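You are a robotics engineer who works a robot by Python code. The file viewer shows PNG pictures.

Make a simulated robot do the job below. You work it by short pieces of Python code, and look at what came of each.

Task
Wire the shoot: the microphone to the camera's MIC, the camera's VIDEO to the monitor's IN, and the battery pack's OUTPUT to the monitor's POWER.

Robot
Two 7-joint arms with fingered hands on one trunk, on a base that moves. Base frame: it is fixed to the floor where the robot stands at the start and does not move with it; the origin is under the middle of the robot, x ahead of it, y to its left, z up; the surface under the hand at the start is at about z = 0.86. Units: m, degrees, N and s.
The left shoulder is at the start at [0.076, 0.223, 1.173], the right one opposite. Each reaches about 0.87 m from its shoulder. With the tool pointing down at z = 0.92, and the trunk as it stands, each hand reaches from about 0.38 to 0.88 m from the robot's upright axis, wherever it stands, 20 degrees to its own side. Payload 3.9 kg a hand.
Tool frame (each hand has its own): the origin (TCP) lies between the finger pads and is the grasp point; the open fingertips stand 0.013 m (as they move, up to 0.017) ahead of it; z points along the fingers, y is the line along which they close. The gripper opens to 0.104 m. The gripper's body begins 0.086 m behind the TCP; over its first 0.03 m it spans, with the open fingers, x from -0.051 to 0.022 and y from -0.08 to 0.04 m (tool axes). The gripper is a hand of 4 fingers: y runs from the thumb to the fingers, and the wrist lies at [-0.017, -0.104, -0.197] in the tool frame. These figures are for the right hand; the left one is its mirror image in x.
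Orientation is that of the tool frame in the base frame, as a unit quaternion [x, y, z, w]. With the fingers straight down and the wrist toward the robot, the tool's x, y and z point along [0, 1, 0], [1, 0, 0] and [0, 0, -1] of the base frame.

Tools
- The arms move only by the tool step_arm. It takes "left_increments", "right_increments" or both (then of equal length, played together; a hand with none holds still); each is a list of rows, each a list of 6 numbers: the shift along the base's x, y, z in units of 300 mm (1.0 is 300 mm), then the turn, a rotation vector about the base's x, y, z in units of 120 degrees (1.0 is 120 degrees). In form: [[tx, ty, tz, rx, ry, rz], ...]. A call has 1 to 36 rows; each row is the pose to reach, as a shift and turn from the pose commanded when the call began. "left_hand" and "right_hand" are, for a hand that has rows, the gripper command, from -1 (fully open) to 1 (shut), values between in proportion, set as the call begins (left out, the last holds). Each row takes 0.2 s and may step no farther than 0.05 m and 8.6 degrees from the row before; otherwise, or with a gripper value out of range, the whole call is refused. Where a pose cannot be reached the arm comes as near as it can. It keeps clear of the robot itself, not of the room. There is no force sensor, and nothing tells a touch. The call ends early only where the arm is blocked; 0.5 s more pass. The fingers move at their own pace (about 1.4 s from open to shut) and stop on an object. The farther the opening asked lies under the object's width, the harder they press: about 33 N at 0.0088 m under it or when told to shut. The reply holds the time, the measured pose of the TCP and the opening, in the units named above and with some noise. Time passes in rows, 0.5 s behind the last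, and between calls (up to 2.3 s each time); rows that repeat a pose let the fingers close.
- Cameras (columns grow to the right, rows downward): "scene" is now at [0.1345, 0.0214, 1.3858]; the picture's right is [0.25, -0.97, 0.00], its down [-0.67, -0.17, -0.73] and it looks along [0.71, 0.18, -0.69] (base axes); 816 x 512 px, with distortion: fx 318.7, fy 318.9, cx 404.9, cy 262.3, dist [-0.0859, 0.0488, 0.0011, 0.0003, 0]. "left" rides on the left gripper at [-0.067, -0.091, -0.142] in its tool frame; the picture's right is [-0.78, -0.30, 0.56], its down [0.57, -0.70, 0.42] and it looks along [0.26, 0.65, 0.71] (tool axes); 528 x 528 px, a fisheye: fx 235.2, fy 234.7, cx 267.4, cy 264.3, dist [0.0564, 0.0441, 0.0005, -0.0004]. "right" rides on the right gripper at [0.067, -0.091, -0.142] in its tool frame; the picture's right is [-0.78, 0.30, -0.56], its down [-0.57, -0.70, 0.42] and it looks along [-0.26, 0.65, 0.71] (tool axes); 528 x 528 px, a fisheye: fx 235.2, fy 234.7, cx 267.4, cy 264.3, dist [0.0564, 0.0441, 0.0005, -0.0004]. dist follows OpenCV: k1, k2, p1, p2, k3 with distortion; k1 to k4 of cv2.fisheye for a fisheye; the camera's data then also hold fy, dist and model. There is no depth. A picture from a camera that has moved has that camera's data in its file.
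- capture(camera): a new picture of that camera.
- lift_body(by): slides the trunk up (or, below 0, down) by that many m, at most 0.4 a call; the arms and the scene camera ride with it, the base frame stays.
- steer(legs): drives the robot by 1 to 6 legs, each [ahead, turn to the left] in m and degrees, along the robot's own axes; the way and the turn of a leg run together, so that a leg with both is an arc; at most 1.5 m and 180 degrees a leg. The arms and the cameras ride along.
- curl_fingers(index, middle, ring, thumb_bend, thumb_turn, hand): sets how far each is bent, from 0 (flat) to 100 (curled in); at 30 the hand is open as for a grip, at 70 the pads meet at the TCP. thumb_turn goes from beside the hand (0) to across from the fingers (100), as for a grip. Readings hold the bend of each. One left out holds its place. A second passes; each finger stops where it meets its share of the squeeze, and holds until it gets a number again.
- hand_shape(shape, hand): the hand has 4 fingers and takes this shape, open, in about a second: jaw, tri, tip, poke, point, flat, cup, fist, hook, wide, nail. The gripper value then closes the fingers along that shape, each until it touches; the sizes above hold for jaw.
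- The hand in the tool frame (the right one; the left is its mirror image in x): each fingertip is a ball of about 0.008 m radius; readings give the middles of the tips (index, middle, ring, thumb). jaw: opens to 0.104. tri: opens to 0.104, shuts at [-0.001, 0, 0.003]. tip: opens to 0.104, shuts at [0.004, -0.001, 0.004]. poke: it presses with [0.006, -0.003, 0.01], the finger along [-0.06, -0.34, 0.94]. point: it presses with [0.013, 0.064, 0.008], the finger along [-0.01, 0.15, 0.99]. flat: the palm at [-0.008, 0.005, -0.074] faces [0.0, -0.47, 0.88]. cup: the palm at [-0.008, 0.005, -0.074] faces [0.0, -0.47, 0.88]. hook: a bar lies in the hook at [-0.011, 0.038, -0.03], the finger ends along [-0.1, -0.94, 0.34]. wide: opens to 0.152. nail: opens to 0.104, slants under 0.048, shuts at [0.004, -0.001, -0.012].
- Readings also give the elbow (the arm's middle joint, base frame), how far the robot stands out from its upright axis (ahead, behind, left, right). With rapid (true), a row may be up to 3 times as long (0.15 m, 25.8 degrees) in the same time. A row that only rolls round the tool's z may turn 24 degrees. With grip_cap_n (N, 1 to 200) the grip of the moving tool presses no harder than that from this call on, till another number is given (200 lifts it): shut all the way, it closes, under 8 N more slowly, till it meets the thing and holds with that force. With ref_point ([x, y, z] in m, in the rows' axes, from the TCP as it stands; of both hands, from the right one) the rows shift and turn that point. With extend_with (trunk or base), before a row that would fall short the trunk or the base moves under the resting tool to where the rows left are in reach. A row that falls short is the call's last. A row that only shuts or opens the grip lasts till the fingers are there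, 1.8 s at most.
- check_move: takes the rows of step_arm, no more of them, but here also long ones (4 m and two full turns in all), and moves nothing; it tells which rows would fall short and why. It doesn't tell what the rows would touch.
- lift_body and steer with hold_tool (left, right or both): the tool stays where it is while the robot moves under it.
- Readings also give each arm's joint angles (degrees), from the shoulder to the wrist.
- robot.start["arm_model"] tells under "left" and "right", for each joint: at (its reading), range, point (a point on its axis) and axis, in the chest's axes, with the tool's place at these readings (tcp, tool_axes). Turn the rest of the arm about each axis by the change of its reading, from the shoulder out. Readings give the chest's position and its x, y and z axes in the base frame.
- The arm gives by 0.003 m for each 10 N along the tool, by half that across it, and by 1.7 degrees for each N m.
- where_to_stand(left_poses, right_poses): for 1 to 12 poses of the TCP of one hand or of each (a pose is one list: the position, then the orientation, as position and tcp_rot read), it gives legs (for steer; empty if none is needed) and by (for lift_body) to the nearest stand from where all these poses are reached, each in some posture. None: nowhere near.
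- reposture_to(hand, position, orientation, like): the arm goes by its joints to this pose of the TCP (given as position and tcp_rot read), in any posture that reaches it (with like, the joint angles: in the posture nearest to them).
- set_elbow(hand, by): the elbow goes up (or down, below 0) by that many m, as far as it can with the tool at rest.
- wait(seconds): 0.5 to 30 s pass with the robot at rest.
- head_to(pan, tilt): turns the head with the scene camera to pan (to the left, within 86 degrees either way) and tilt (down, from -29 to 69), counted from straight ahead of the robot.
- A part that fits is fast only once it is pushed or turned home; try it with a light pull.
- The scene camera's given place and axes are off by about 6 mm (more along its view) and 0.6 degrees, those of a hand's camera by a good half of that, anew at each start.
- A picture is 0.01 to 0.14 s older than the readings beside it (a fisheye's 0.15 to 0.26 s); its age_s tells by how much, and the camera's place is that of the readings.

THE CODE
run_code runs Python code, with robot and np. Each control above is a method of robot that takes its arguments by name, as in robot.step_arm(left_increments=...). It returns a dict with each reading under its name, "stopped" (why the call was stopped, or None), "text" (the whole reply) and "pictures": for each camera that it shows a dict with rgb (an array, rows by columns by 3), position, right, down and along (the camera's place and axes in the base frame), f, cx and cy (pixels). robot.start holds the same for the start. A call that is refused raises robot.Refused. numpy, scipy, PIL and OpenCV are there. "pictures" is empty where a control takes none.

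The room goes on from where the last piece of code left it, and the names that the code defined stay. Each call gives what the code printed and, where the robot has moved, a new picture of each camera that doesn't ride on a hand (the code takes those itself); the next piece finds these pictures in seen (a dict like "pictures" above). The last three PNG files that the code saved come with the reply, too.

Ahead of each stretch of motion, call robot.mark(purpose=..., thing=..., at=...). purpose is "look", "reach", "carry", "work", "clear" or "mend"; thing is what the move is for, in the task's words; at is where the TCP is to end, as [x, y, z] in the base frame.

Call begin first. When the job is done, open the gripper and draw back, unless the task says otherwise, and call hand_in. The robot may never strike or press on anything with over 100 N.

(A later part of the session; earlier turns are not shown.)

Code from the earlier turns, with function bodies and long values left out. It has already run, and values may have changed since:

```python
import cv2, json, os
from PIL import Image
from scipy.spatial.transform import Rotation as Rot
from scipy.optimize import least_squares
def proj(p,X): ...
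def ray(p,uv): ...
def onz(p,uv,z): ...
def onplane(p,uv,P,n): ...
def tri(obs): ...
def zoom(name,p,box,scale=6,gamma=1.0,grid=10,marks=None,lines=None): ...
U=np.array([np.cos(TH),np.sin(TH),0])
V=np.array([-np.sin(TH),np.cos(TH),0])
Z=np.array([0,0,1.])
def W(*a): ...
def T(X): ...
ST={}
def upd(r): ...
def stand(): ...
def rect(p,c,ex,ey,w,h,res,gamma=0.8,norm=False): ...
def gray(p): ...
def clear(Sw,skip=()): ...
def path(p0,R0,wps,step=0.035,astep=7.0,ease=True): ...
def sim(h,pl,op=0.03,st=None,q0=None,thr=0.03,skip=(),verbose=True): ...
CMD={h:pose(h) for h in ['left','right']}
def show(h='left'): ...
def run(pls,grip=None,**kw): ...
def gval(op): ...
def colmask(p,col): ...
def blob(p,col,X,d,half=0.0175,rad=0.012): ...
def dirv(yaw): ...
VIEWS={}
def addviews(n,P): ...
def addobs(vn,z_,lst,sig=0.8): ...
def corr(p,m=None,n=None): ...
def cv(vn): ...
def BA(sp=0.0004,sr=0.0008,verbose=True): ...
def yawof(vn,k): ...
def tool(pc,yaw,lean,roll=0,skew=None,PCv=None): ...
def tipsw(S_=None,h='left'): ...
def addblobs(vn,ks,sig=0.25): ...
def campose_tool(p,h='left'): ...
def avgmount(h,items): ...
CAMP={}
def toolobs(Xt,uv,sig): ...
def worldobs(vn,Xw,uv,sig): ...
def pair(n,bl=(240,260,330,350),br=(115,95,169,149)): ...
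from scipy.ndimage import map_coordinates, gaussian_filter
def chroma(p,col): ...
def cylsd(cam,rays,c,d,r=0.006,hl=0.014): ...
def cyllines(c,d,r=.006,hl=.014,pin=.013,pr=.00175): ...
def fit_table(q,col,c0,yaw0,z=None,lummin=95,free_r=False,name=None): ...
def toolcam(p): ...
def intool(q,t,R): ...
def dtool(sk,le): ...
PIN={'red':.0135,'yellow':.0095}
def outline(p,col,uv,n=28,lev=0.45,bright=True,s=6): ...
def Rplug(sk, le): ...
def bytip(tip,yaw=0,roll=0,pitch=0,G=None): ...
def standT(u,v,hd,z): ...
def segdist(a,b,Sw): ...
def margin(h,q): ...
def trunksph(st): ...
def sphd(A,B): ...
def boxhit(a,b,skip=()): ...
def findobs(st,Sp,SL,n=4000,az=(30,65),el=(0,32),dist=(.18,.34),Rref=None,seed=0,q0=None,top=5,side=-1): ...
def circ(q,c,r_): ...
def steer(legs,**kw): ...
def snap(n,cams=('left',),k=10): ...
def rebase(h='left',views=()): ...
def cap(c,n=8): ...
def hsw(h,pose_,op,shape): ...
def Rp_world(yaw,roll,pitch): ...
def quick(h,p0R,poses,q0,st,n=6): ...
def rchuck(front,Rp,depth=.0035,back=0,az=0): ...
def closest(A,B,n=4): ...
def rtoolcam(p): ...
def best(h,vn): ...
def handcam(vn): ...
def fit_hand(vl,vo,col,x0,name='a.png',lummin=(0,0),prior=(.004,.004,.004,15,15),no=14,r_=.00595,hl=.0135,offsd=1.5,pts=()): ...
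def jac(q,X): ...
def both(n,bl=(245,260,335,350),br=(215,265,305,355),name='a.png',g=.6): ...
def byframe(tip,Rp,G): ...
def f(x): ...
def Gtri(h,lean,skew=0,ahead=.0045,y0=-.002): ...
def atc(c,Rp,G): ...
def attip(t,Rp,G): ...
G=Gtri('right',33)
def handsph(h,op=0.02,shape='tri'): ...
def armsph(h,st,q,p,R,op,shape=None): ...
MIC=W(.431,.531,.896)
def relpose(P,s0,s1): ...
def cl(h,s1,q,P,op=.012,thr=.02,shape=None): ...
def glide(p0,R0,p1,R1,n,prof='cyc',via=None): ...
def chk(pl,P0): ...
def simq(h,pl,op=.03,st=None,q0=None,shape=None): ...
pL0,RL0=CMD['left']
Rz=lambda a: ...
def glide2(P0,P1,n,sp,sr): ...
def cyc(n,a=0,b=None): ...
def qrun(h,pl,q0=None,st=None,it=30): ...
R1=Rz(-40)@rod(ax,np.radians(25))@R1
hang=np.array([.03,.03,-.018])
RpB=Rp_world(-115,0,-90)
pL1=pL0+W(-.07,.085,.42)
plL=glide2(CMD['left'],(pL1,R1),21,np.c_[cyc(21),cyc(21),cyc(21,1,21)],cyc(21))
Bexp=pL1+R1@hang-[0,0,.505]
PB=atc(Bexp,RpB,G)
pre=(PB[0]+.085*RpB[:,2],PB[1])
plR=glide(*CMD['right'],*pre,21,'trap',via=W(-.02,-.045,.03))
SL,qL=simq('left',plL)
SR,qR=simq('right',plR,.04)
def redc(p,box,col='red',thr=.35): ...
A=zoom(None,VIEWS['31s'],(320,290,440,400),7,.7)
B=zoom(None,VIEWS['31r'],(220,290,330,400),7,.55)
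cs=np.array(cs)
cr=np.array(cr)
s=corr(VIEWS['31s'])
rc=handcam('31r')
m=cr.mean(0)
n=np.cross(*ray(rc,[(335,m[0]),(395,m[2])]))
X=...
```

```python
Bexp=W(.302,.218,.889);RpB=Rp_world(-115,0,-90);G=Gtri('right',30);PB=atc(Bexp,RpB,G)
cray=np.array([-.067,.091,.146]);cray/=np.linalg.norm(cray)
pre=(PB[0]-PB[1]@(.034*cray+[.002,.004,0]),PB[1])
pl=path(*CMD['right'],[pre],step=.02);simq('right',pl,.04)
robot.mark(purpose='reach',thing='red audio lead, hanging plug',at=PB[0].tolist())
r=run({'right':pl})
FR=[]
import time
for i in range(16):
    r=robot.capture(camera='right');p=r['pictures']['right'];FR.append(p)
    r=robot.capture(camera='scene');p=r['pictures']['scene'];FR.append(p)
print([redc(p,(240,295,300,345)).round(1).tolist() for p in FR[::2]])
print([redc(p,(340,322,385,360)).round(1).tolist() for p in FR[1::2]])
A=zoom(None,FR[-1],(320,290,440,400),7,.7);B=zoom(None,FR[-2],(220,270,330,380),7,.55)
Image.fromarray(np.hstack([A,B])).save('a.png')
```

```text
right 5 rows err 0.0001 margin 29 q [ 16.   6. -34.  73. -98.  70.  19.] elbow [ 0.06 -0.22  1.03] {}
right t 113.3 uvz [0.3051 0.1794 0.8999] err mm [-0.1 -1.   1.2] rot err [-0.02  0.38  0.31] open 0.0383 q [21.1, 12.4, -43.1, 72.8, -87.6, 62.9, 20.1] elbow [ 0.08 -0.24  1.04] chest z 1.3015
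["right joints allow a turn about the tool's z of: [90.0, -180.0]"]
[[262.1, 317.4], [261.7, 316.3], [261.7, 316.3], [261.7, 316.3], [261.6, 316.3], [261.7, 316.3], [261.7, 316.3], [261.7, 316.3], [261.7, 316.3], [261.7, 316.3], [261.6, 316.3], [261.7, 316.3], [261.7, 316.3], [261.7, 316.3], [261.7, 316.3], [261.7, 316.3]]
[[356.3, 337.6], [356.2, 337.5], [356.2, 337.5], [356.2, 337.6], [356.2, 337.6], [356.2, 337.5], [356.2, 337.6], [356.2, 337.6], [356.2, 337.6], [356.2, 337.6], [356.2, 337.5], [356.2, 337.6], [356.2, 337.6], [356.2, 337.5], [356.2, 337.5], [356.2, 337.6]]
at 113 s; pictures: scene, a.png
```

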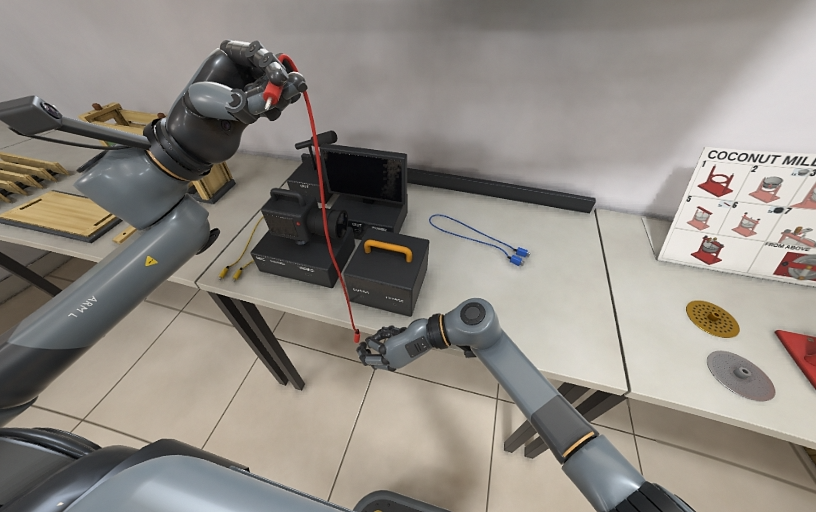

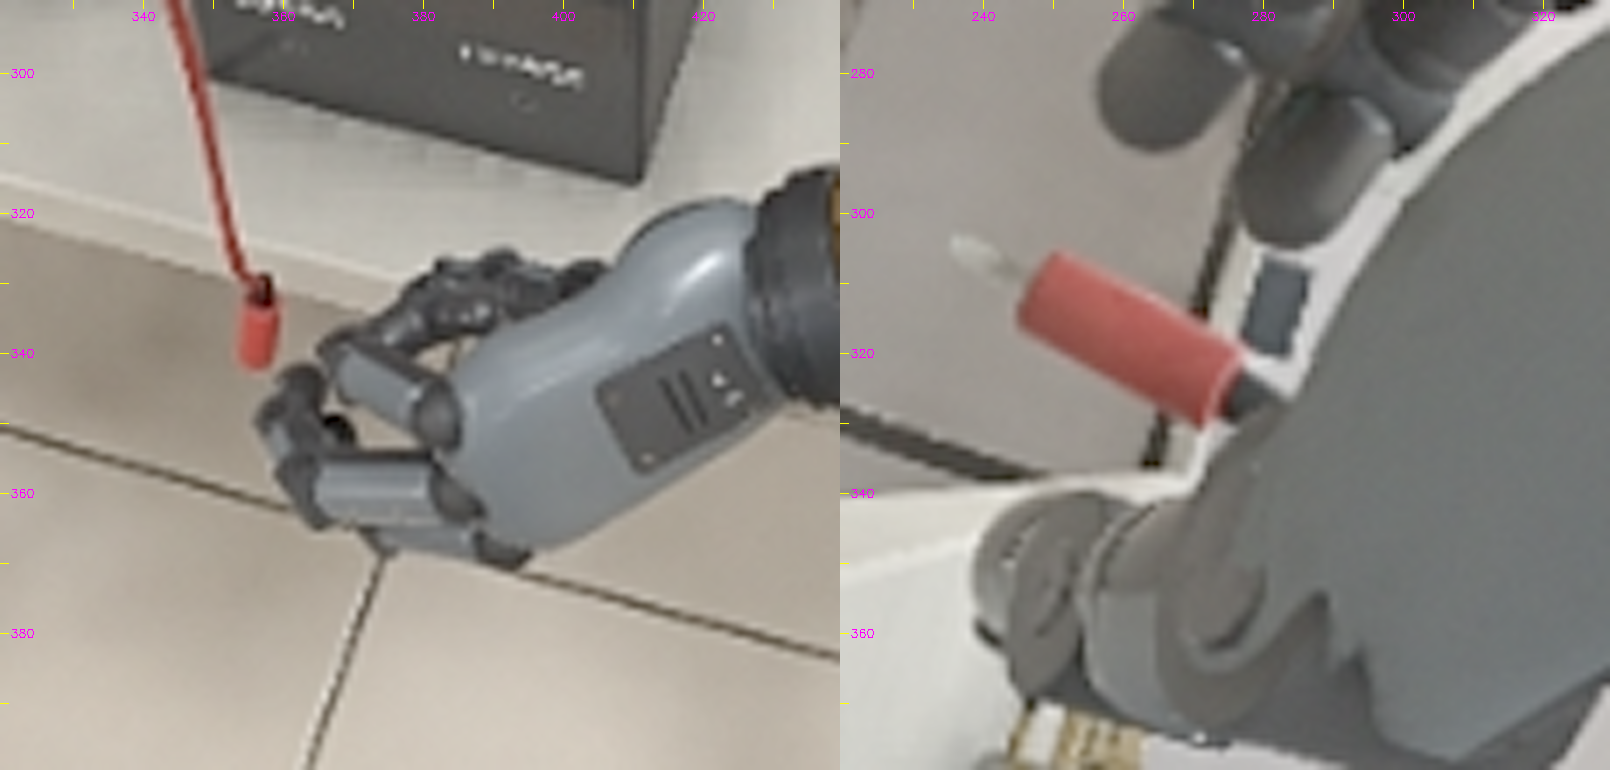

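```python
def sample(n=14,bx=(235,285,305,350)):
    a=[];b=[]
    for i in range(n):
        p=robot.capture(camera='right')['pictures']['right'];a.append(redc(p,bx))
        p=robot.capture(camera='scene')['pictures']['scene'];b.append(redc(p,(340,322,385,360)))
    print(np.round(a,1).tolist());print(np.round(b,1).tolist());return np.array(a),np.array(b)
upd(robot.wait(seconds=6.4));a,b=sample()
```

```text
[[262.3, 315.1], [262.0, 314.9], [261.9, 314.7], [262.1, 314.8], [261.4, 314.5], [261.5, 314.9], [261.4, 315.1], [261.3, 315.1], [261.4, 315.1], [261.3, 315.1], [261.4, 315.1], [261.3, 315.1], [261.3, 315.1], [261.3, 315.1]]
[[358.9, 338.7], [358.8, 338.8], [358.5, 338.7], [358.1, 338.5], [358.1, 338.3], [358.0, 338.3], [358.0, 338.3], [358.0, 338.3], [358.0, 338.2], [358.0, 338.3], [358.0, 338.3], [358.0, 338.3], [358.0, 338.3], [358.0, 338.3]]
at 120 s; pictures: scene
```

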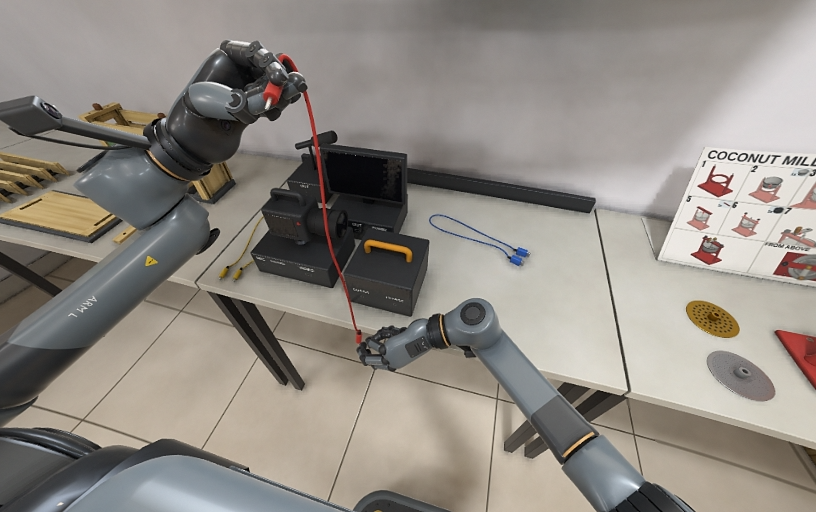

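```python
upd(robot.wait(seconds=9));a,b=sample(10)
snap('32',('right','scene'),6)
upd(robot.wait(seconds=0.5));a,b=sample(10)
snap('33',('right','scene'),6)
```

```text
[[261.3, 315.2], [261.3, 315.2], [261.3, 315.2], [261.3, 315.2], [261.3, 315.2], [261.3, 315.2], [261.3, 315.2], [261.3, 315.2], [261.3, 315.2], [261.4, 315.2]]
[[358.7, 338.5], [358.6, 338.6], [358.7, 338.5], [358.7, 338.6], [358.6, 338.6], [358.7, 338.6], [358.7, 338.6], [358.7, 338.5], [358.7, 338.5], [358.6, 338.6]]
[[261.5, 315.2], [261.5, 315.2], [261.5, 315.3], [261.5, 315.3], [261.5, 315.2], [261.5, 315.2], [261.5, 315.2], [261.5, 315.3], [261.5, 315.3], [261.5, 315.3]]
[[358.3, 338.6], [358.3, 338.6], [358.3, 338.6], [358.3, 338.6], [358.3, 338.6], [358.3, 338.6], [358.3, 338.6], [358.3, 338.6], [358.3, 338.6], [358.3, 338.6]]
at 130 s; pictures: scene
```

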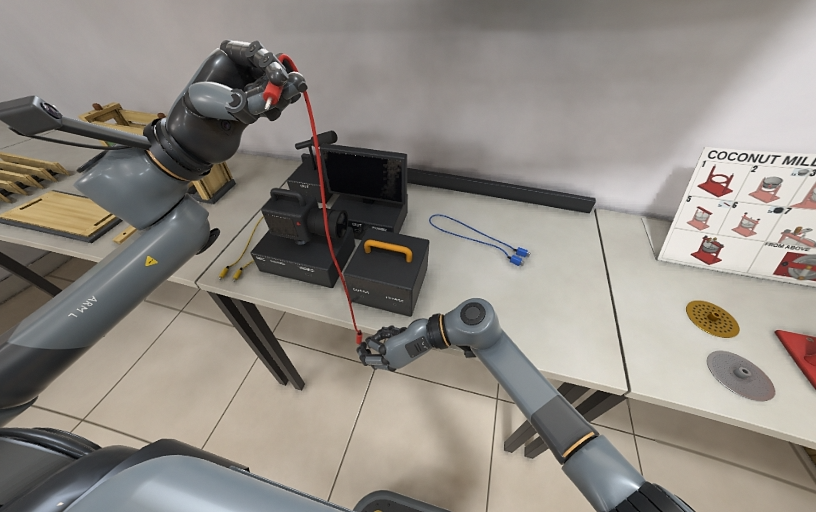

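```python
def owncam(vn): return (toolcam if vn[-1]=='l' else rtoolcam)(VIEWS[vn])
HN={'l':'left','r':'right'}
def wcam(v): return handcam(v) if v[-1] in 'lr' else corr(VIEWS[v])
def fit2(vo,vs,col,c0,d0,name='a.png',prior=(.005,15),offsd=1.0,r_=.00595,hl=.0135,pts=(),gate=.006,lum=(0,0),ns=None,off0=None,excl=None):
    h=HN[vo[-1]];t,R=best(h,vo);qs=[owncam(vo)]+[intool(wcam(v),t,R) for v in vs];data=[]
    c0=np.array(c0,float);d0=np.array(d0,float);d0/=np.linalg.norm(d0);a=np.cross(d0,[.3,.5,.1]);a/=np.linalg.norm(a);b=np.cross(d0,a)
    dd=lambda x:(lambda v:v/np.linalg.norm(v))(d0+np.radians(x[3])*a+np.radians(x[4])*b)
    off0=np.zeros(2*len(vs)) if off0 is None else np.array(off0,float).ravel()
    for i,q in enumerate(qs):
        px=q['f']/np.linalg.norm(c0-q['position']);o=off0[2*i-2:2*i] if i else 0
        P,nr,lm=outline(q,col,proj(q,c0)[0]-o,n=int(.02*px)+4);k=lm>lum[min(i,1)]
        k&=np.abs(cylsd(q['position'],ray(q,P+o),c0,d0))<gate
        if excl: k&=~excl(i,P,nr)
        data.append(P[k])
    def f(x):
        d=dd(x);r=[(x[:3]-c0)/prior[0],x[3:5]/prior[1]]
        for i,(q,P) in enumerate(zip(qs,data)):
            off=x[3+2*i:5+2*i] if i else 0;px=q['f']/np.linalg.norm(c0-q['position'])
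            if len(P): r.append(cylsd(q['position'],ray(q,P+off),x[:3],d,r_,hl)*px/.2)
        r.append((x[5:]-off0)/offsd)
        for i,s,uv in pts:
            off=x[3+2*i:5+2*i] if i else 0;r+=[(proj(qs[i],x[:3]+s*d)[0]-off-uv)/.4]*4
        return np.concatenate(r)
    x=np.r_[c0,0,0,off0]
    for fs in(10,3,1): x=least_squares(f,x,loss='cauchy',f_scale=fs,x_scale=[1e-3]*3+[1]*(len(x)-3)).x
    d=dd(x);print('c',np.round(x[:3],4),'d',d.round(3),'off',np.round(x[5:],1),'| world c',T(t+R@x[:3]).round(4),'d',T(R@d).round(3))
    ims=[]
    for i,(q,P) in enumerate(zip(qs,data)):
        off=x[3+2*i:5+2*i] if i else 0;u,v=(proj(q,x[:3])[0]-off).astype(int);px=q['f']/np.linalg.norm(c0-q['position']);n=40 if px>900 else(25 if px>600 else 20);s=(800 if len(qs)<3 else 600)//(2*n)
        bx=(u-n,v-n,u+n,v+n)
        img=zoom(None,q,bx,s,.65,lines=[proj(q,l)-off for l in cyllines(x[:3],d,hl=hl,pin=PIN[col])]+[circ(q,np.array(c_),.008)-off for k_,c_ in enumerate(VIEWS[vo]['ST'][h+'_fingertips']) if k_!=2])
        for a_ in P: cv2.circle(img,(int((a_[0]-bx[0]+.5)*s),int((a_[1]-bx[1]+.5)*s)),1,(0,255,0),-1)
        ims.append(img)
    if name: Image.fromarray(np.hstack(ims)).save(name)
    return x[:3],d
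t,R=best('right','33r');X,e=tri([(handcam('33r'),(261.4,315.2)),(corr(VIEWS['33s']),(358.5,338.6))]);print(T(X),e,PIN)
cB,dB=fit2('33r',['33s'],'red',R.T@(X-t),G['Rp'][:,0])
cB1,dB1=fit2('33r',[],'red',cB,dB,name=None)
```

```text
[0.30286697 0.21838433 0.89257716] [[-0.2, -1.1], [0.1, -0.5]] {'red': 0.0135, 'yellow': 0.0095}
c [-0.0115  0.0147  0.0328] d [0.836 0.213 0.505] off [ 0.7 -0.3] | world c [0.3054 0.2173 0.8931] d [-0.189  0.107 -0.976]
c [-0.0114  0.0146  0.0326] d [0.836 0.21  0.506] off [] | world c [0.3054 0.2169 0.8931] d [-0.186  0.106 -0.977]
at 130 s; pictures: a.png
```

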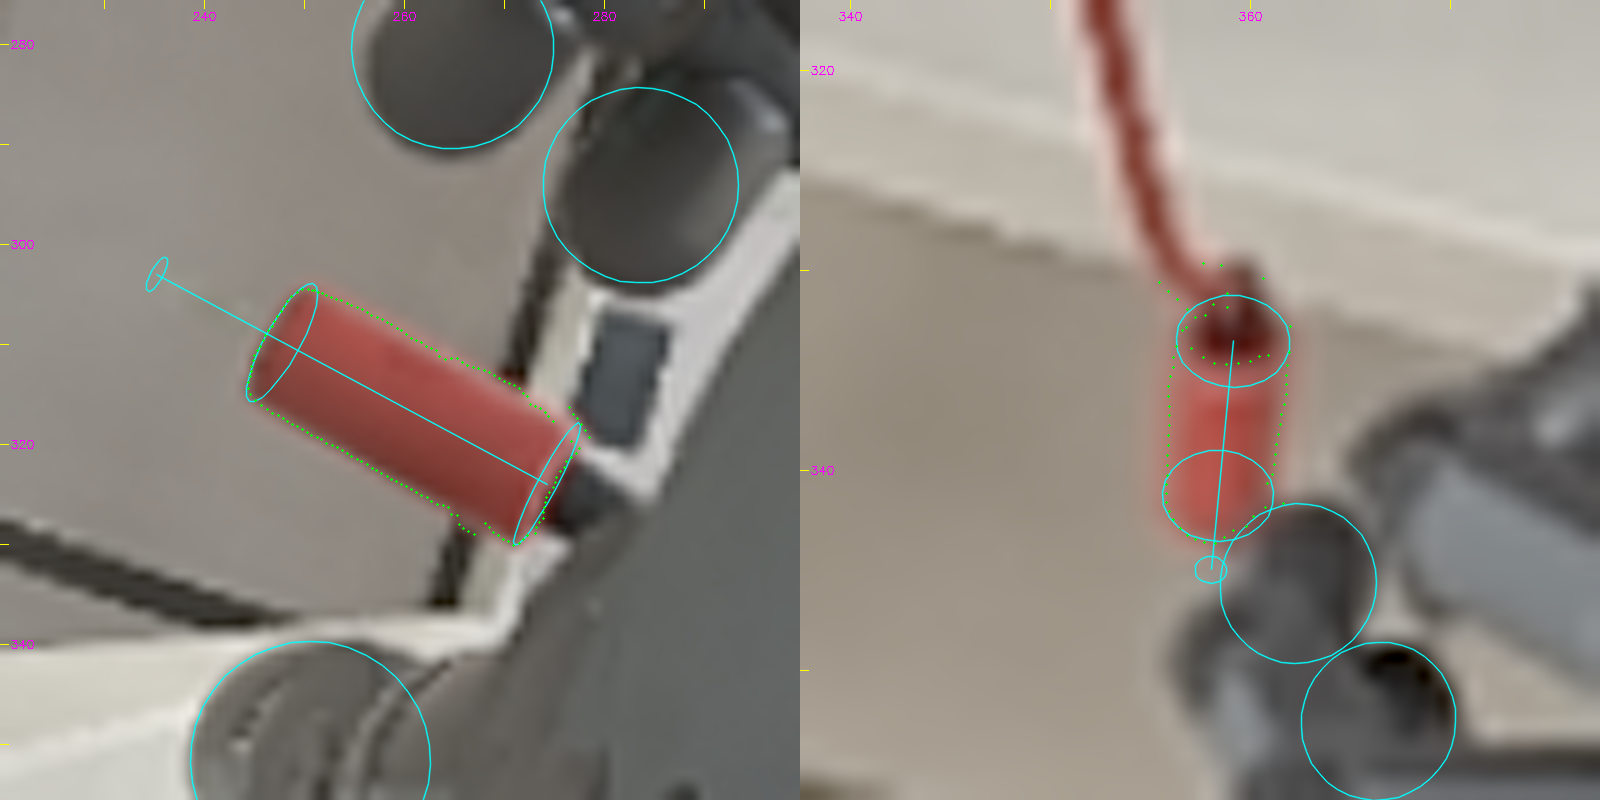

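```python
t,R=best('right','33r');Bw=t+R@cB;dBw=R@dB
def frame(d,up): d=d/np.linalg.norm(d);up=up-d*(up@d);up/=np.linalg.norm(up);return np.stack([d,np.cross(up,d),up],1)
G=Gtri('right',33,ahead=.0042,y0=-.001);RpB=frame(.6*dBw+.4*-Z,dirv(-115));PB=atc(Bw,RpB,G)
print('rot',np.degrees(Rot.from_matrix(PB[1]@R.T).magnitude()),'cable dir in tool',PB[1].T@Z)
dp=CMD['right'][0]-t;print('cmd-best',dp)
pl=path(*CMD['right'],[(PB[0]+dp*0,PB[1])],step=.012);simq('right',pl,.04)
r=run({'right':pl},{'right':gval(.032)})
snap('34',('right','scene'),6)
t,R=best('right','34r')
c_,d_=fit2('34r',['34s'],'red',R.T@(Bw-t),R.T@dBw);print(G['c'],ST['right_fingertips'])
```

```text
rot 7.657666065906891 cable dir in tool [-0.83691984  0.13044822 -0.53155286]
cmd-best [ 0.00085655  0.00017876 -0.00087884]
right 5 rows err 0.0000 margin 29 q [ 24.   6. -43.  64. -85.  64.  22.] elbow [ 0.1  -0.21  1.05] {}
right t 130.9 uvz [0.3026 0.2134 0.899 ] err mm [-0.7 -0.1  0.8] rot err [ 0.09 -0.12  0.41] open 0.0334 q [24.4, 6.5, -43.6, 64.5, -84.7, 64.1, 22.4] elbow [ 0.1  -0.21  1.05] chest z 1.3016
["right joints allow a turn about the tool's z of: [80.0, -180.0]"]
c [ 0.0017 -0.0012  0.009 ] d [0.822 0.103 0.559] off [0.9 1.3] | world c [0.3058 0.2196 0.8924] d [-0.195  0.127 -0.973]
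[ 0.00202242 -0.001       0.00628748] [[0.0097, 0.0245, 0.0038], [-0.0115, 0.0243, 0.004], [-0.03, -0.0068, -0.0534], [0.0003, -0.025, 0.0024]]
at 131 s; pictures: scene, a.png
```

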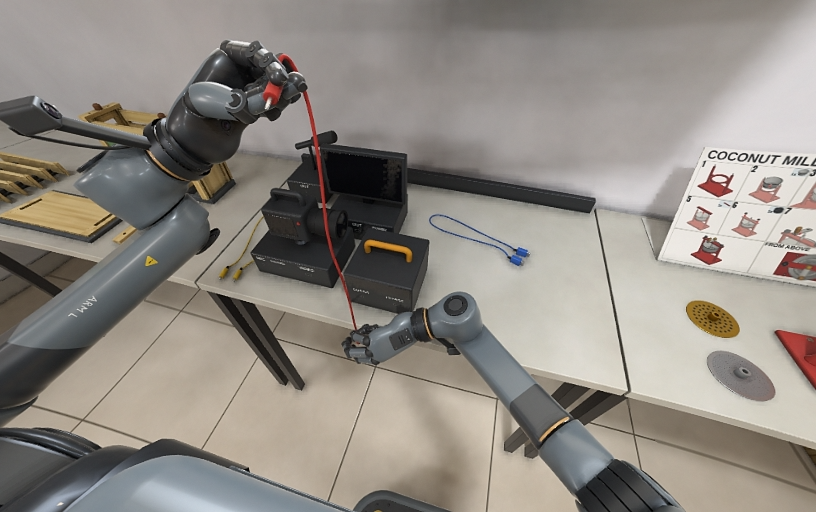

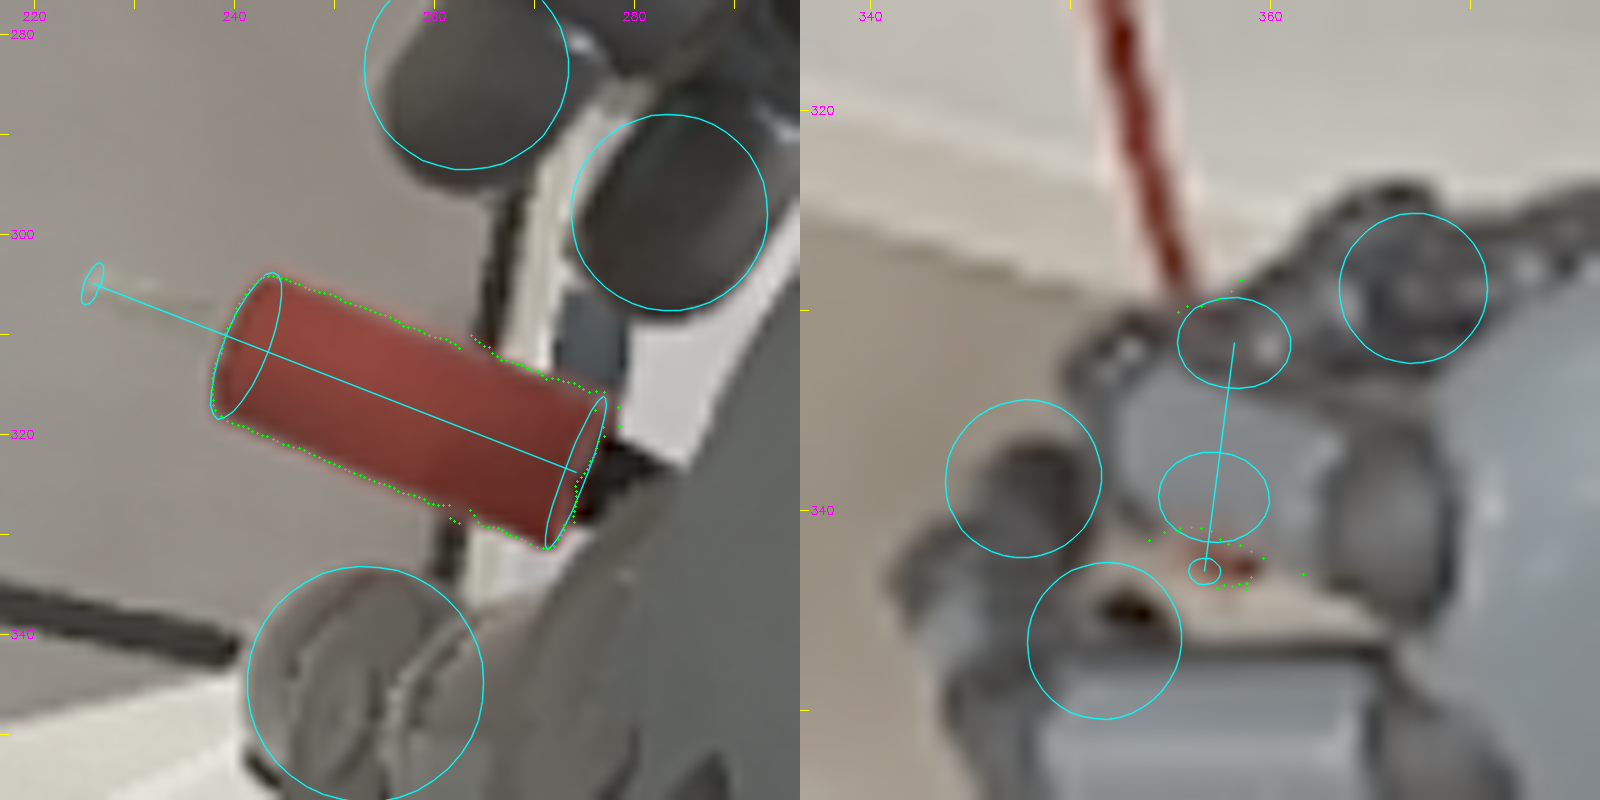

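```python
p,R=CMD['right'];P=(p+R@[0,0,.0012],R)
robot.mark(purpose='reach',thing='red audio lead, hanging plug',at=P[0].tolist())
r=run({'right':[P]*5},{'right':1},grip_cap_n=7)
print(ST['right_fingertips'],ST['right_bend'],ST['left_fingertips'],ST['left_bend'])
snap('35',('right',),6)
c_,d_=fit2('35r',[],'red',G['c'],G['Rp'][:,0],gate=.003)
```

```text
right t 132.4 uvz [0.3032 0.2151 0.8973] err mm [-0.5  0.6 -0.3] rot err [ 0.09 -0.12  0.41] open 0.0054 q [24.5, 6.3, -43.6, 64.1, -84.6, 64.0, 22.2] elbow [ 0.1  -0.21  1.05] chest z 1.3016
["right joints allow a turn about the tool's z of: [80.0, -180.0]"]
[[0.0084, 0.0101, 0.0043], [-0.0118, 0.0089, 0.0041], [-0.03, -0.0068, -0.0534], [0.0003, -0.0154, 0.0017]] [68.0, 69.0, 95.0, 66.0, 100.0] [[-0.0063, -0.0103, -0.0018], [0.0109, -0.0026, -0.0565], [0.03, -0.0032, -0.0644], [0.012, 0.0032, -0.0045]] [76.0, 100.0, 100.0, 76.0, 100.0]
c [ 0.0008 -0.0007  0.0103] d [0.807 0.044 0.59 ] off [] | world c [0.3063 0.2227 0.8918] d [-0.128  0.133 -0.983]
at 132 s; pictures: scene, a.png
```

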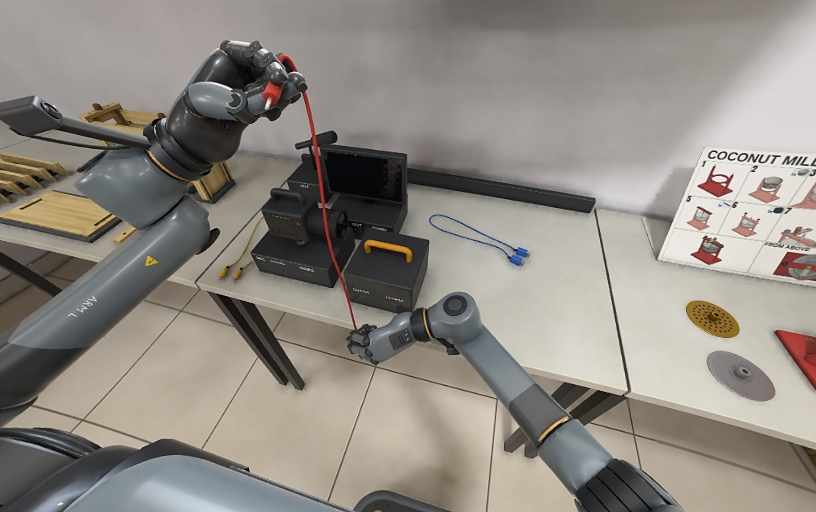

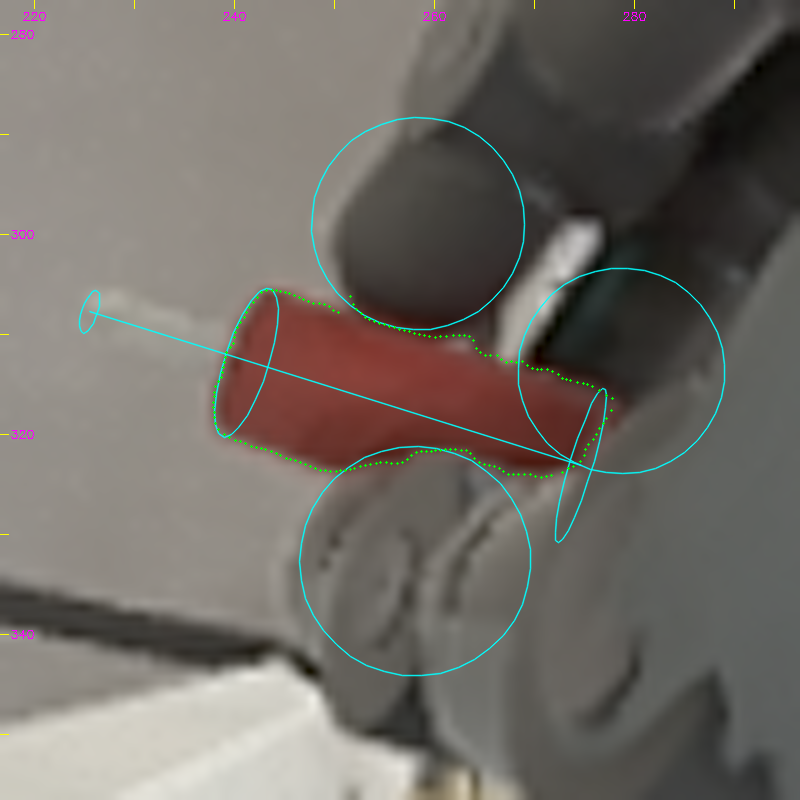

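```python
GRB=Gtri('right',35,skew=-2,ahead=.0048,y0=-.002)
S1=standT(-.03,.32,0,1.30)
def los(a,b,Sw): return segdist(a,b,Sw).min()
def findobs2(h,st,target,others,n,az,el,dist,Pref,q0,shape,op=.005,seed=0,top=6,extra=None,maxrot=80,mincl=.03):
    rs=np.random.RandomState(seed);out=[];own=handsph(h,op,shape)[:-2];own=own[own[:,2]>-.16]
    tc=(toolcam if h=='left' else rtoolcam)(VIEWS['29'+h[0]])
    for i in range(n):
        a,e,D=np.radians(rs.uniform(*az)),np.radians(rs.uniform(*el)),rs.uniform(*dist)
        C=target+D*W(-np.cos(a)*np.cos(e),np.sin(a)*np.cos(e),np.sin(e))
        v=rs.randn(3);R=Rot.from_rotvec(v/np.linalg.norm(v)*np.radians(maxrot)*rs.rand()**.5).as_matrix()@Pref[1];p=C-R@CAMP[h]
        tt=R.T@(target-p);uv=proj(tc,tt)[0]
        if np.hypot(*(uv-[267,264]))>215 or (tt-tc['position'])@tc['along']<0: continue
        if los(tc['position']+.03*(tt-tc['position'])/D,tt,own)<.012: continue
        if extra and not extra(p,R): continue
        Hs=hsw(h,(p,R),op,shape)
        if min(v[0] for v in clear(Hs).values())<mincl or sphd(Hs,others)<mincl or sphd(Hs,trunksph(st))<.04: continue
        tg=target+.004*(C-target)/D
        if los(C,tg,others)<.003 or los(C,tg-.016*U,others)<.002 or boxhit(C,tg): continue
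        q,em,mm=quick(h,Pref,[(p,R)],q0,st,5)
        if em>2e-3 or margin(h,q)<10: continue
        As=armsph(h,st,q,p,R,op,shape)
        if min(v[0] for v in clear(As).values())<mincl or sphd(As,others)<mincl: continue
        out.append((D+.0015*np.degrees(e)+.0005*np.degrees(Rot.from_matrix(R@Pref[1].T).magnitude()),p,R,q,D,np.degrees(a),np.degrees(e),uv))
    out.sort(key=lambda o:o[0]);print(len(out))
    for o in out[:top]: print('tcp',T(o[1]).round(3),'z',T(o[2][:,2]).round(2),'x',T(o[2][:,0]).round(2),'q',o[3].round(),'D %.3f az %.0f el %.0f'%o[4:7],o[7].round())
    return out
Pins=attip(MIC,Rp_world(0,-45,0),GRB);qI,e,m=quick('right',relpose(CMD['right'],stand(),S1),[Pins],ST['right_joint angles'],S1,14);print(qI.round(),e,m)
Sw=np.vstack([armsph('right',S1,qI,*Pins,.012)])
Pref=relpose(CMD['left'],stand(),S1)
obs=findobs2('left',S1,MIC,Sw,12000,(30,70),(0,25),(.2,.38),Pref,ST['left_joint angles'],'tip',extra=lambda p,R:T(p+R@hang)[0]<.335 and T(p)[1]>.6)
```

```text
[  76.    1.  -92.   78. -135.   75.   36.] 7.841055090247038e-06 24.074267757441493
84
tcp [0.303 0.606 0.775] z [ 0.3  -0.93 -0.2 ] x [-0.71 -0.08 -0.7 ] q [-29.  52. -31.  86. -15.  26. 158.] D 0.257 az 45 el 4 [472. 256.]
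tcp [0.289 0.628 0.797] z [ 0.09 -0.99 -0.11] x [-0.68  0.02 -0.74] q [-23.  58. -35.  77. -17.  45. 158.] D 0.286 az 52 el 5 [437. 228.]
tcp [0.333 0.682 0.77 ] z [ 0.44 -0.86 -0.27] x [-0.51  0.   -0.86] q [-29.  32.  -7.  71. -36.  38. 152.] D 0.298 az 50 el 2 [477. 306.]
tcp [0.234 0.602 0.859] z [-0.49 -0.86  0.14] x [-0.14 -0.09 -0.99] q [ -9.  35. -15.  46. -48. 105. 137.] D 0.315 az 51 el 3 [244. 143.]
tcp [0.203 0.615 0.806] z [-0.49 -0.87 -0.06] x [-0.4   0.29 -0.87] q [-17.  46. -20.  58. -54.  85. 149.] D 0.303 az 48 el 4 [339.  68.]
tcp [0.278 0.604 0.971] z [-0.19 -0.66  0.73] x [-0.46 -0.59 -0.66] q [-14.  50. -41.  73.   2.  95. 159.] D 0.305 az 55 el 6 [197. 189.]
at 132 s; pictures: none, as the robot has not moved
```

```python
obs=findobs2('left',S1,MIC,Sw,16000,(30,75),(5,38),(.2,.36),Pref,ST['left_joint angles'],'tip',extra=lambda p,R:T(p+R@hang)[0]<.34 and T(p)[1]>.6 and p[2]>.91,top=12,seed=1,maxrot=70)
```

```text
26
tcp [0.285 0.605 0.978] z [-0.28 -0.64  0.72] x [-0.52 -0.53 -0.67] q [ -8.  54. -47.  71.   3.  98. 160.] D 0.293 az 60 el 8 [189. 180.]
tcp [0.295 0.606 1.069] z [-0.33 -0.5   0.8 ] x [-0.44 -0.67 -0.6 ] q [-12.  59. -41.  89.  11.  96. 161.] D 0.294 az 61 el 20 [ 79. 186.]
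tcp [0.264 0.629 1.05 ] z [-0.22 -0.43  0.88] x [-0.31 -0.82 -0.48] q [-23.  50. -33.  88.  12.  98. 160.] D 0.325 az 51 el 10 [ 95. 190.]
tcp [0.298 0.624 0.937] z [-0.47 -0.88 -0.06] x [-0.39  0.27 -0.88] q [-10.  72. -36.  80. -26.  74. 157.] D 0.301 az 65 el 30 [266. 191.]
tcp [0.219 0.62  0.988] z [-0.53 -0.68  0.51] x [-0.59 -0.13 -0.79] q [-10.  67. -46.  76. -14. 100. 159.] D 0.319 az 60 el 19 [195. 110.]
tcp [0.274 0.614 0.976] z [-0.43 -0.86  0.26] x [-0.34 -0.11 -0.93] q [-17.  58. -25.  77. -22.  89. 156.] D 0.324 az 60 el 23 [202. 198.]
tcp [0.271 0.617 0.96 ] z [ 0.04 -0.81  0.58] x [-0.63 -0.47 -0.62] q [-23.  67. -42.  88.   8.  76. 161.] D 0.335 az 54 el 12 [257. 199.]
tcp [0.258 0.625 0.976] z [-0.49 -0.81  0.32] x [-0.6   0.05 -0.8 ] q [ -5.  75. -50.  79. -13.  88. 161.] D 0.316 az 65 el 25 [234. 147.]
tcp [0.193 0.63  0.925] z [-0.55 -0.81  0.22] x [-0.54  0.15 -0.83] q [-18.  67. -36.  75. -29.  90. 157.] D 0.330 az 55 el 18 [266.  92.]
tcp [0.192 0.607 0.985] z [-0.26 -0.63  0.73] x [-0.55 -0.52 -0.65] q [-25.  55. -38.  80.  -5. 100. 159.] D 0.349 az 47 el 8 [199. 118.]
tcp [0.296 0.636 0.932] z [ 0.01 -0.97  0.23] x [-0.68 -0.17 -0.71] q [-22.  76. -40.  90.   3.  62. 161.] D 0.331 az 60 el 20 [305. 229.]
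tcp [0.257 0.601 1.03 ] z [-0.28 -0.76  0.59] x [-0.65 -0.3  -0.7 ] q [-17.  77. -45.  94.   3.  85. 162.] D 0.324 az 58 el 25 [185. 147.]
at 132 s; pictures: none, as the robot has not moved
```

```python
def Rzx(z,x): z=W(z);x=W(x);z/=np.linalg.norm(z);x-=z*(x@z);x/=np.linalg.norm(x);return np.stack([x,np.cross(z,x),z],1)
PLo=(W(.295,.64,.95),Rzx((-.2,-.95,.15),(-.58,0,-.81)))
C=PLo[0]+PLo[1]@CAMP['left'];tc=toolcam(VIEWS['29l']);tt=PLo[1].T@(MIC-PLo[0])
print('cam',T(C).round(3),np.linalg.norm(C-MIC).round(3),proj(tc,tt),'los own',los(tc['position']+.1*(tt-tc['position']),tt,handsph('left',.005,'tip')[:-2]),'los right',los(C,MIC,Sw),'gap',sphd(hsw('left',PLo,.005,'tip'),Sw))
Pcar=attip(MIC-.075*U+.03*Z,Rp_world(0,-45,0),GRB)
s0=stand();PL=relpose(PLo,S1,s0);PR=relpose(Pcar,S1,s0);print(T(PL[0]).round(3),T(PR[0]).round(3))
n=19
plL=glide(*CMD['left'],*PL,n,'trap',via=W(.02,.05,0));plR=glide(*CMD['right'],*PR,n,'trap',via=W(0,0,.01))
print(chk(plL,CMD['left']),chk(plR,CMD['right']))
SL,qL=simq('left',plL,.005);SR,qR=simq('right',plR,.012)
print(np.round([sphd(a,b) for a,b in zip(SL,SR)],3))
print(np.round([np.linalg.norm(a[0]-b[0]) for a,b in zip(plL,plR)],3))
print(np.round([sphd(b[:-4],trunksph(s0)) for b in SR],3))
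def simdrive(legs,s0,Ss):
    x,y,hd=s0[:3];w={}
    for d,a in legs:
        for k in range(12):
            hd+=a/24;x+=d/12*np.cos(np.radians(hd));y+=d/12*np.sin(np.radians(hd));hd+=a/24
            for i,S_ in enumerate(Ss):
                P=(S_[:,:3]-[s0[0],s0[1],0])@Rz(hd-s0[2]).T+[x,y,0]
                for kk,(dd,j) in clear(np.c_[P,S_[:,3]]).items():
                    if dd<w.get(kk,(9,))[0]: w[kk]=(round(float(dd),3),i,j)
        print('->',T([x,y,0])[:2].round(3),round(hd+14.3,1))
    print({k:v for k,v in w.items() if v[0]<.08})
simdrive([[0,74.5],[.32,0],[0,-74.7]],s0,[SL[-1],SR[-1]])
simdrive([[0,100],[.1,0],[.255,-100.2]],s0,[SL[-1],SR[-1]])
```

```text
cam [0.291 0.801 1.034] 0.334 [[281.55774988 213.63951031]] los own 0.02845593787349788 los right 0.016225903618413064 gap 0.10232774990918261
[0.207 0.332 0.952] [0.235 0.219 0.929]
(np.float64(0.033), np.float64(3.7)) (np.float64(0.006), np.float64(7.1))
left 19 rows err 0.0001 margin 10 q [-19.  75. -36.  85.  -8.  69. 160.] elbow [-0.09  0.51  1.21] {}
right 19 rows err 0.0001 margin 22 q [  77.   -1.  -91.   90. -135.   85.   45.] elbow [ 0.23 -0.11  1.23] {}
[0.296 0.29  0.263 0.233 0.207 0.187 0.17  0.154 0.144 0.138 0.133 0.127
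 0.121 0.119 0.113 0.1   0.088 0.084 0.082]
[0.514 0.495 0.463 0.433 0.403 0.375 0.347 0.32  0.294 0.269 0.245 0.221
 0.199 0.178 0.159 0.142 0.127 0.121 0.119]
[0.104 0.111 0.122 0.133 0.14  0.146 0.151 0.153 0.153 0.15  0.145 0.129
 0.114 0.1   0.086 0.07  0.053 0.044 0.041]
-> [-0.117  0.01 ] 74.8
-> [-0.033  0.319] 74.8
-> [-0.033  0.319] 0.1
{'table': (0.052, 0, 18)}
-> [-0.117  0.01 ] 100.3
-> [-0.135  0.109] 100.3
-> [0.009 0.281] 0.1
{'cam': (0.053, 1, 0), 'table': (0.029, 0, 19)}
at 132 s; pictures: none, as the robot has not moved
```

```python
Pcar=attip(MIC-.062*U+.03*Z,Rp_world(0,-45,0),GRB);PR=relpose(Pcar,S1,s0)
robot.mark(purpose='carry',thing='red audio lead, plug for the camera\'s MIC',at=PR[0].tolist())
r=run({'right':[CMD['right']]},{'right':1},grip_cap_n=20)
print(ST['right_fingertips'],ST['right_bend'])
tips=np.array(ST['right_fingertips'])
if tips[0,1]-tips[3,1]>.019:
    plL=glide(*CMD['left'],*PL,n,'trap',via=W(.02,.05,0));plR=glide(*CMD['right'],*PR,n,'trap',via=W(0,0,.01))
    r=run({'left':plL,'right':plR})
    print(ST['right_fingertips'],ST['right_bend'],ST['left_fingertips'])
snap('36',('right','left'),6)
Image.fromarray(np.hstack([VIEWS['36l']['rgb'],VIEWS['36r']['rgb']])).resize((1584,792),Image.BICUBIC).save('b.png')
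c_,d_=fit2('36r',[],'red',GRB['c'],GRB['Rp'][:,0],gate=.002)
```

```text
right t 133.2 uvz [0.3032 0.2153 0.8973] err mm [-0.4  0.7 -0.3] rot err [ 0.09 -0.12  0.41] open 0.0061 q [24.5, 6.3, -43.6, 64.1, -84.6, 64.0, 22.2] elbow [ 0.1  -0.21  1.05] chest z 1.3016
["right joints allow a turn about the tool's z of: [80.0, -180.0]"]
[[0.0084, 0.0101, 0.0043], [-0.0122, 0.0085, 0.0027], [-0.0296, -0.0068, -0.0613], [-0.0002, -0.0121, 0.0021]] [69.0, 70.0, 100.0, 66.0, 100.0]
left t 137.4 uvz [0.2087 0.3314 0.9512] err mm [ 2.  -0.5 -0.4] rot err [-0.06 -0.29 -0.  ] open 0.0024 q [-20.0, 72.6, -32.8, 83.6, -11.6, 70.1, 161.9] elbow [-0.09  0.5   1.2 ] chest z 1.3023
right t 137.4 uvz [0.2475 0.2195 0.9297] err mm [-0.4  0.7  0.5] rot err [-0.17  0.07 -0.17] open 0.0055 q [68.4, 0.7, -85.5, 89.8, -142.9, 89.1, 37.4] elbow [ 0.23 -0.13  1.19] chest z 1.3023
["left joints allow a turn about the tool's z of: [80.0, -10.0]", "right joints allow a turn about the tool's z of: [190.0, -60.0]"]
[[0.0084, 0.0101, 0.0043], [-0.0122, 0.0085, 0.0027], [-0.0301, -0.0046, -0.0647], [-0.0002, -0.0121, 0.0021]] [69.0, 70.0, 100.0, 66.0, 100.0] [[-0.0063, -0.0103, -0.0018], [0.0109, -0.0026, -0.0565], [0.03, -0.0032, -0.0644], [0.012, 0.0032, -0.0045]]
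c [ 0.0007 -0.0006  0.0084] d [0.763 0.026 0.645] off [] | world c [0.2528 0.2247 0.9252] d [ 0.996  0.068 -0.064]
at 137 s; pictures: scene, b.png, a.png
```

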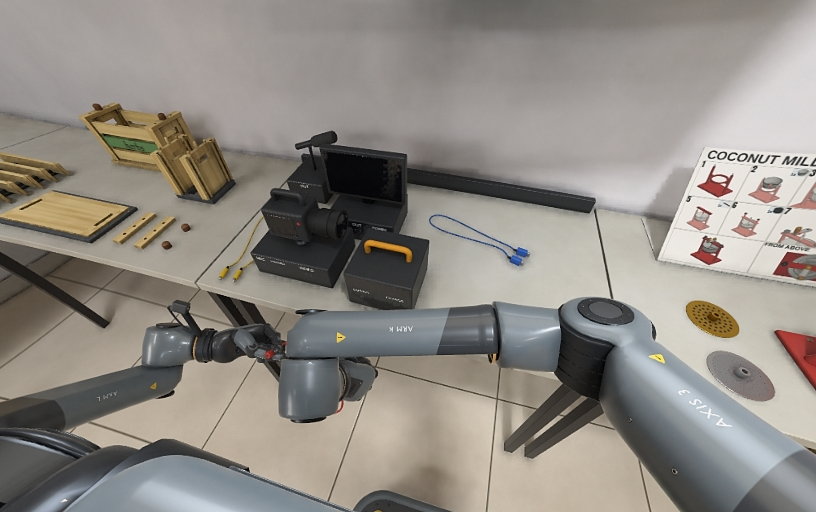

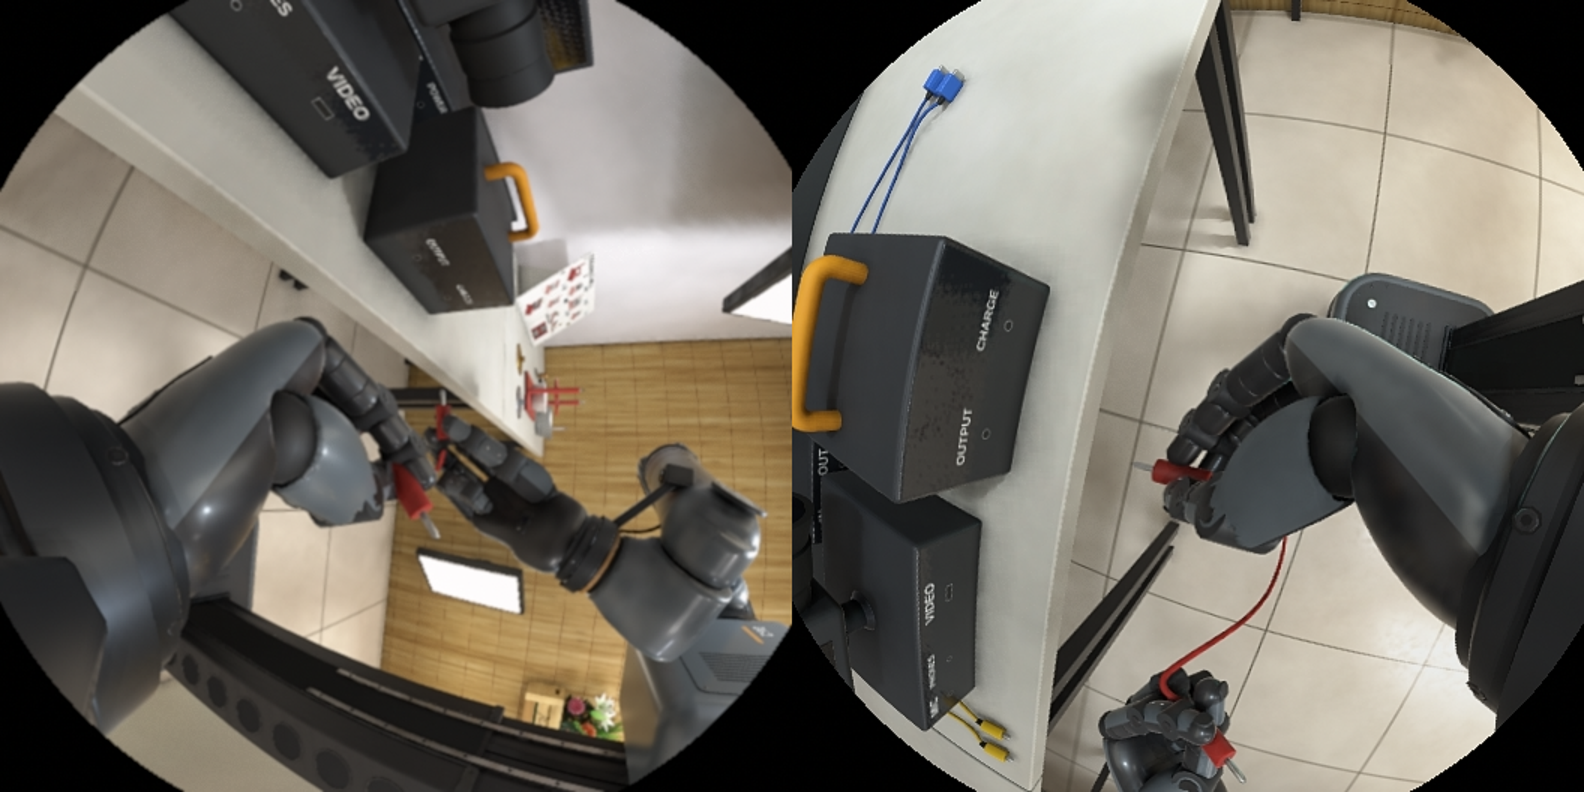

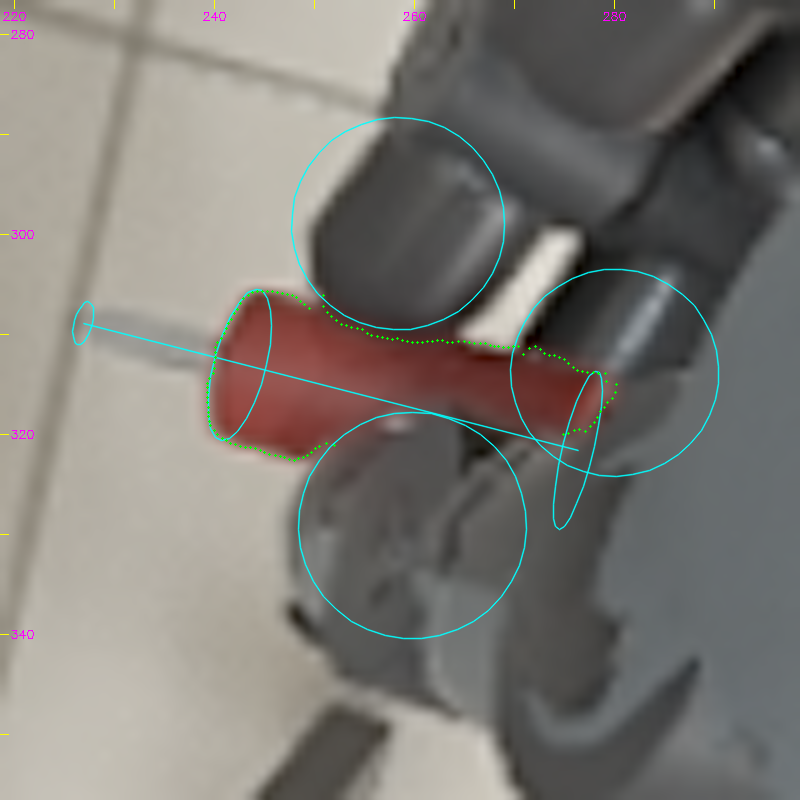

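```python
snap('36',('right','left'),16)
ql=handcam('36l');qr=handcam('36r')
A=rect(ql,W(.431,.40,.897),-V,Z,.05,.035,.00007,.7,norm=(1,96));B=rect(qr,W(.431,.40,.897),-V,Z,.05,.035,.00007,.7,norm=(1,96))
Image.fromarray(np.hstack([A,B])).save('a.png')
zoom('b.png',VIEWS['36l'],(270,245,340,325),11,.6)
```

```text
at 137 s; pictures: a.png, b.png
```

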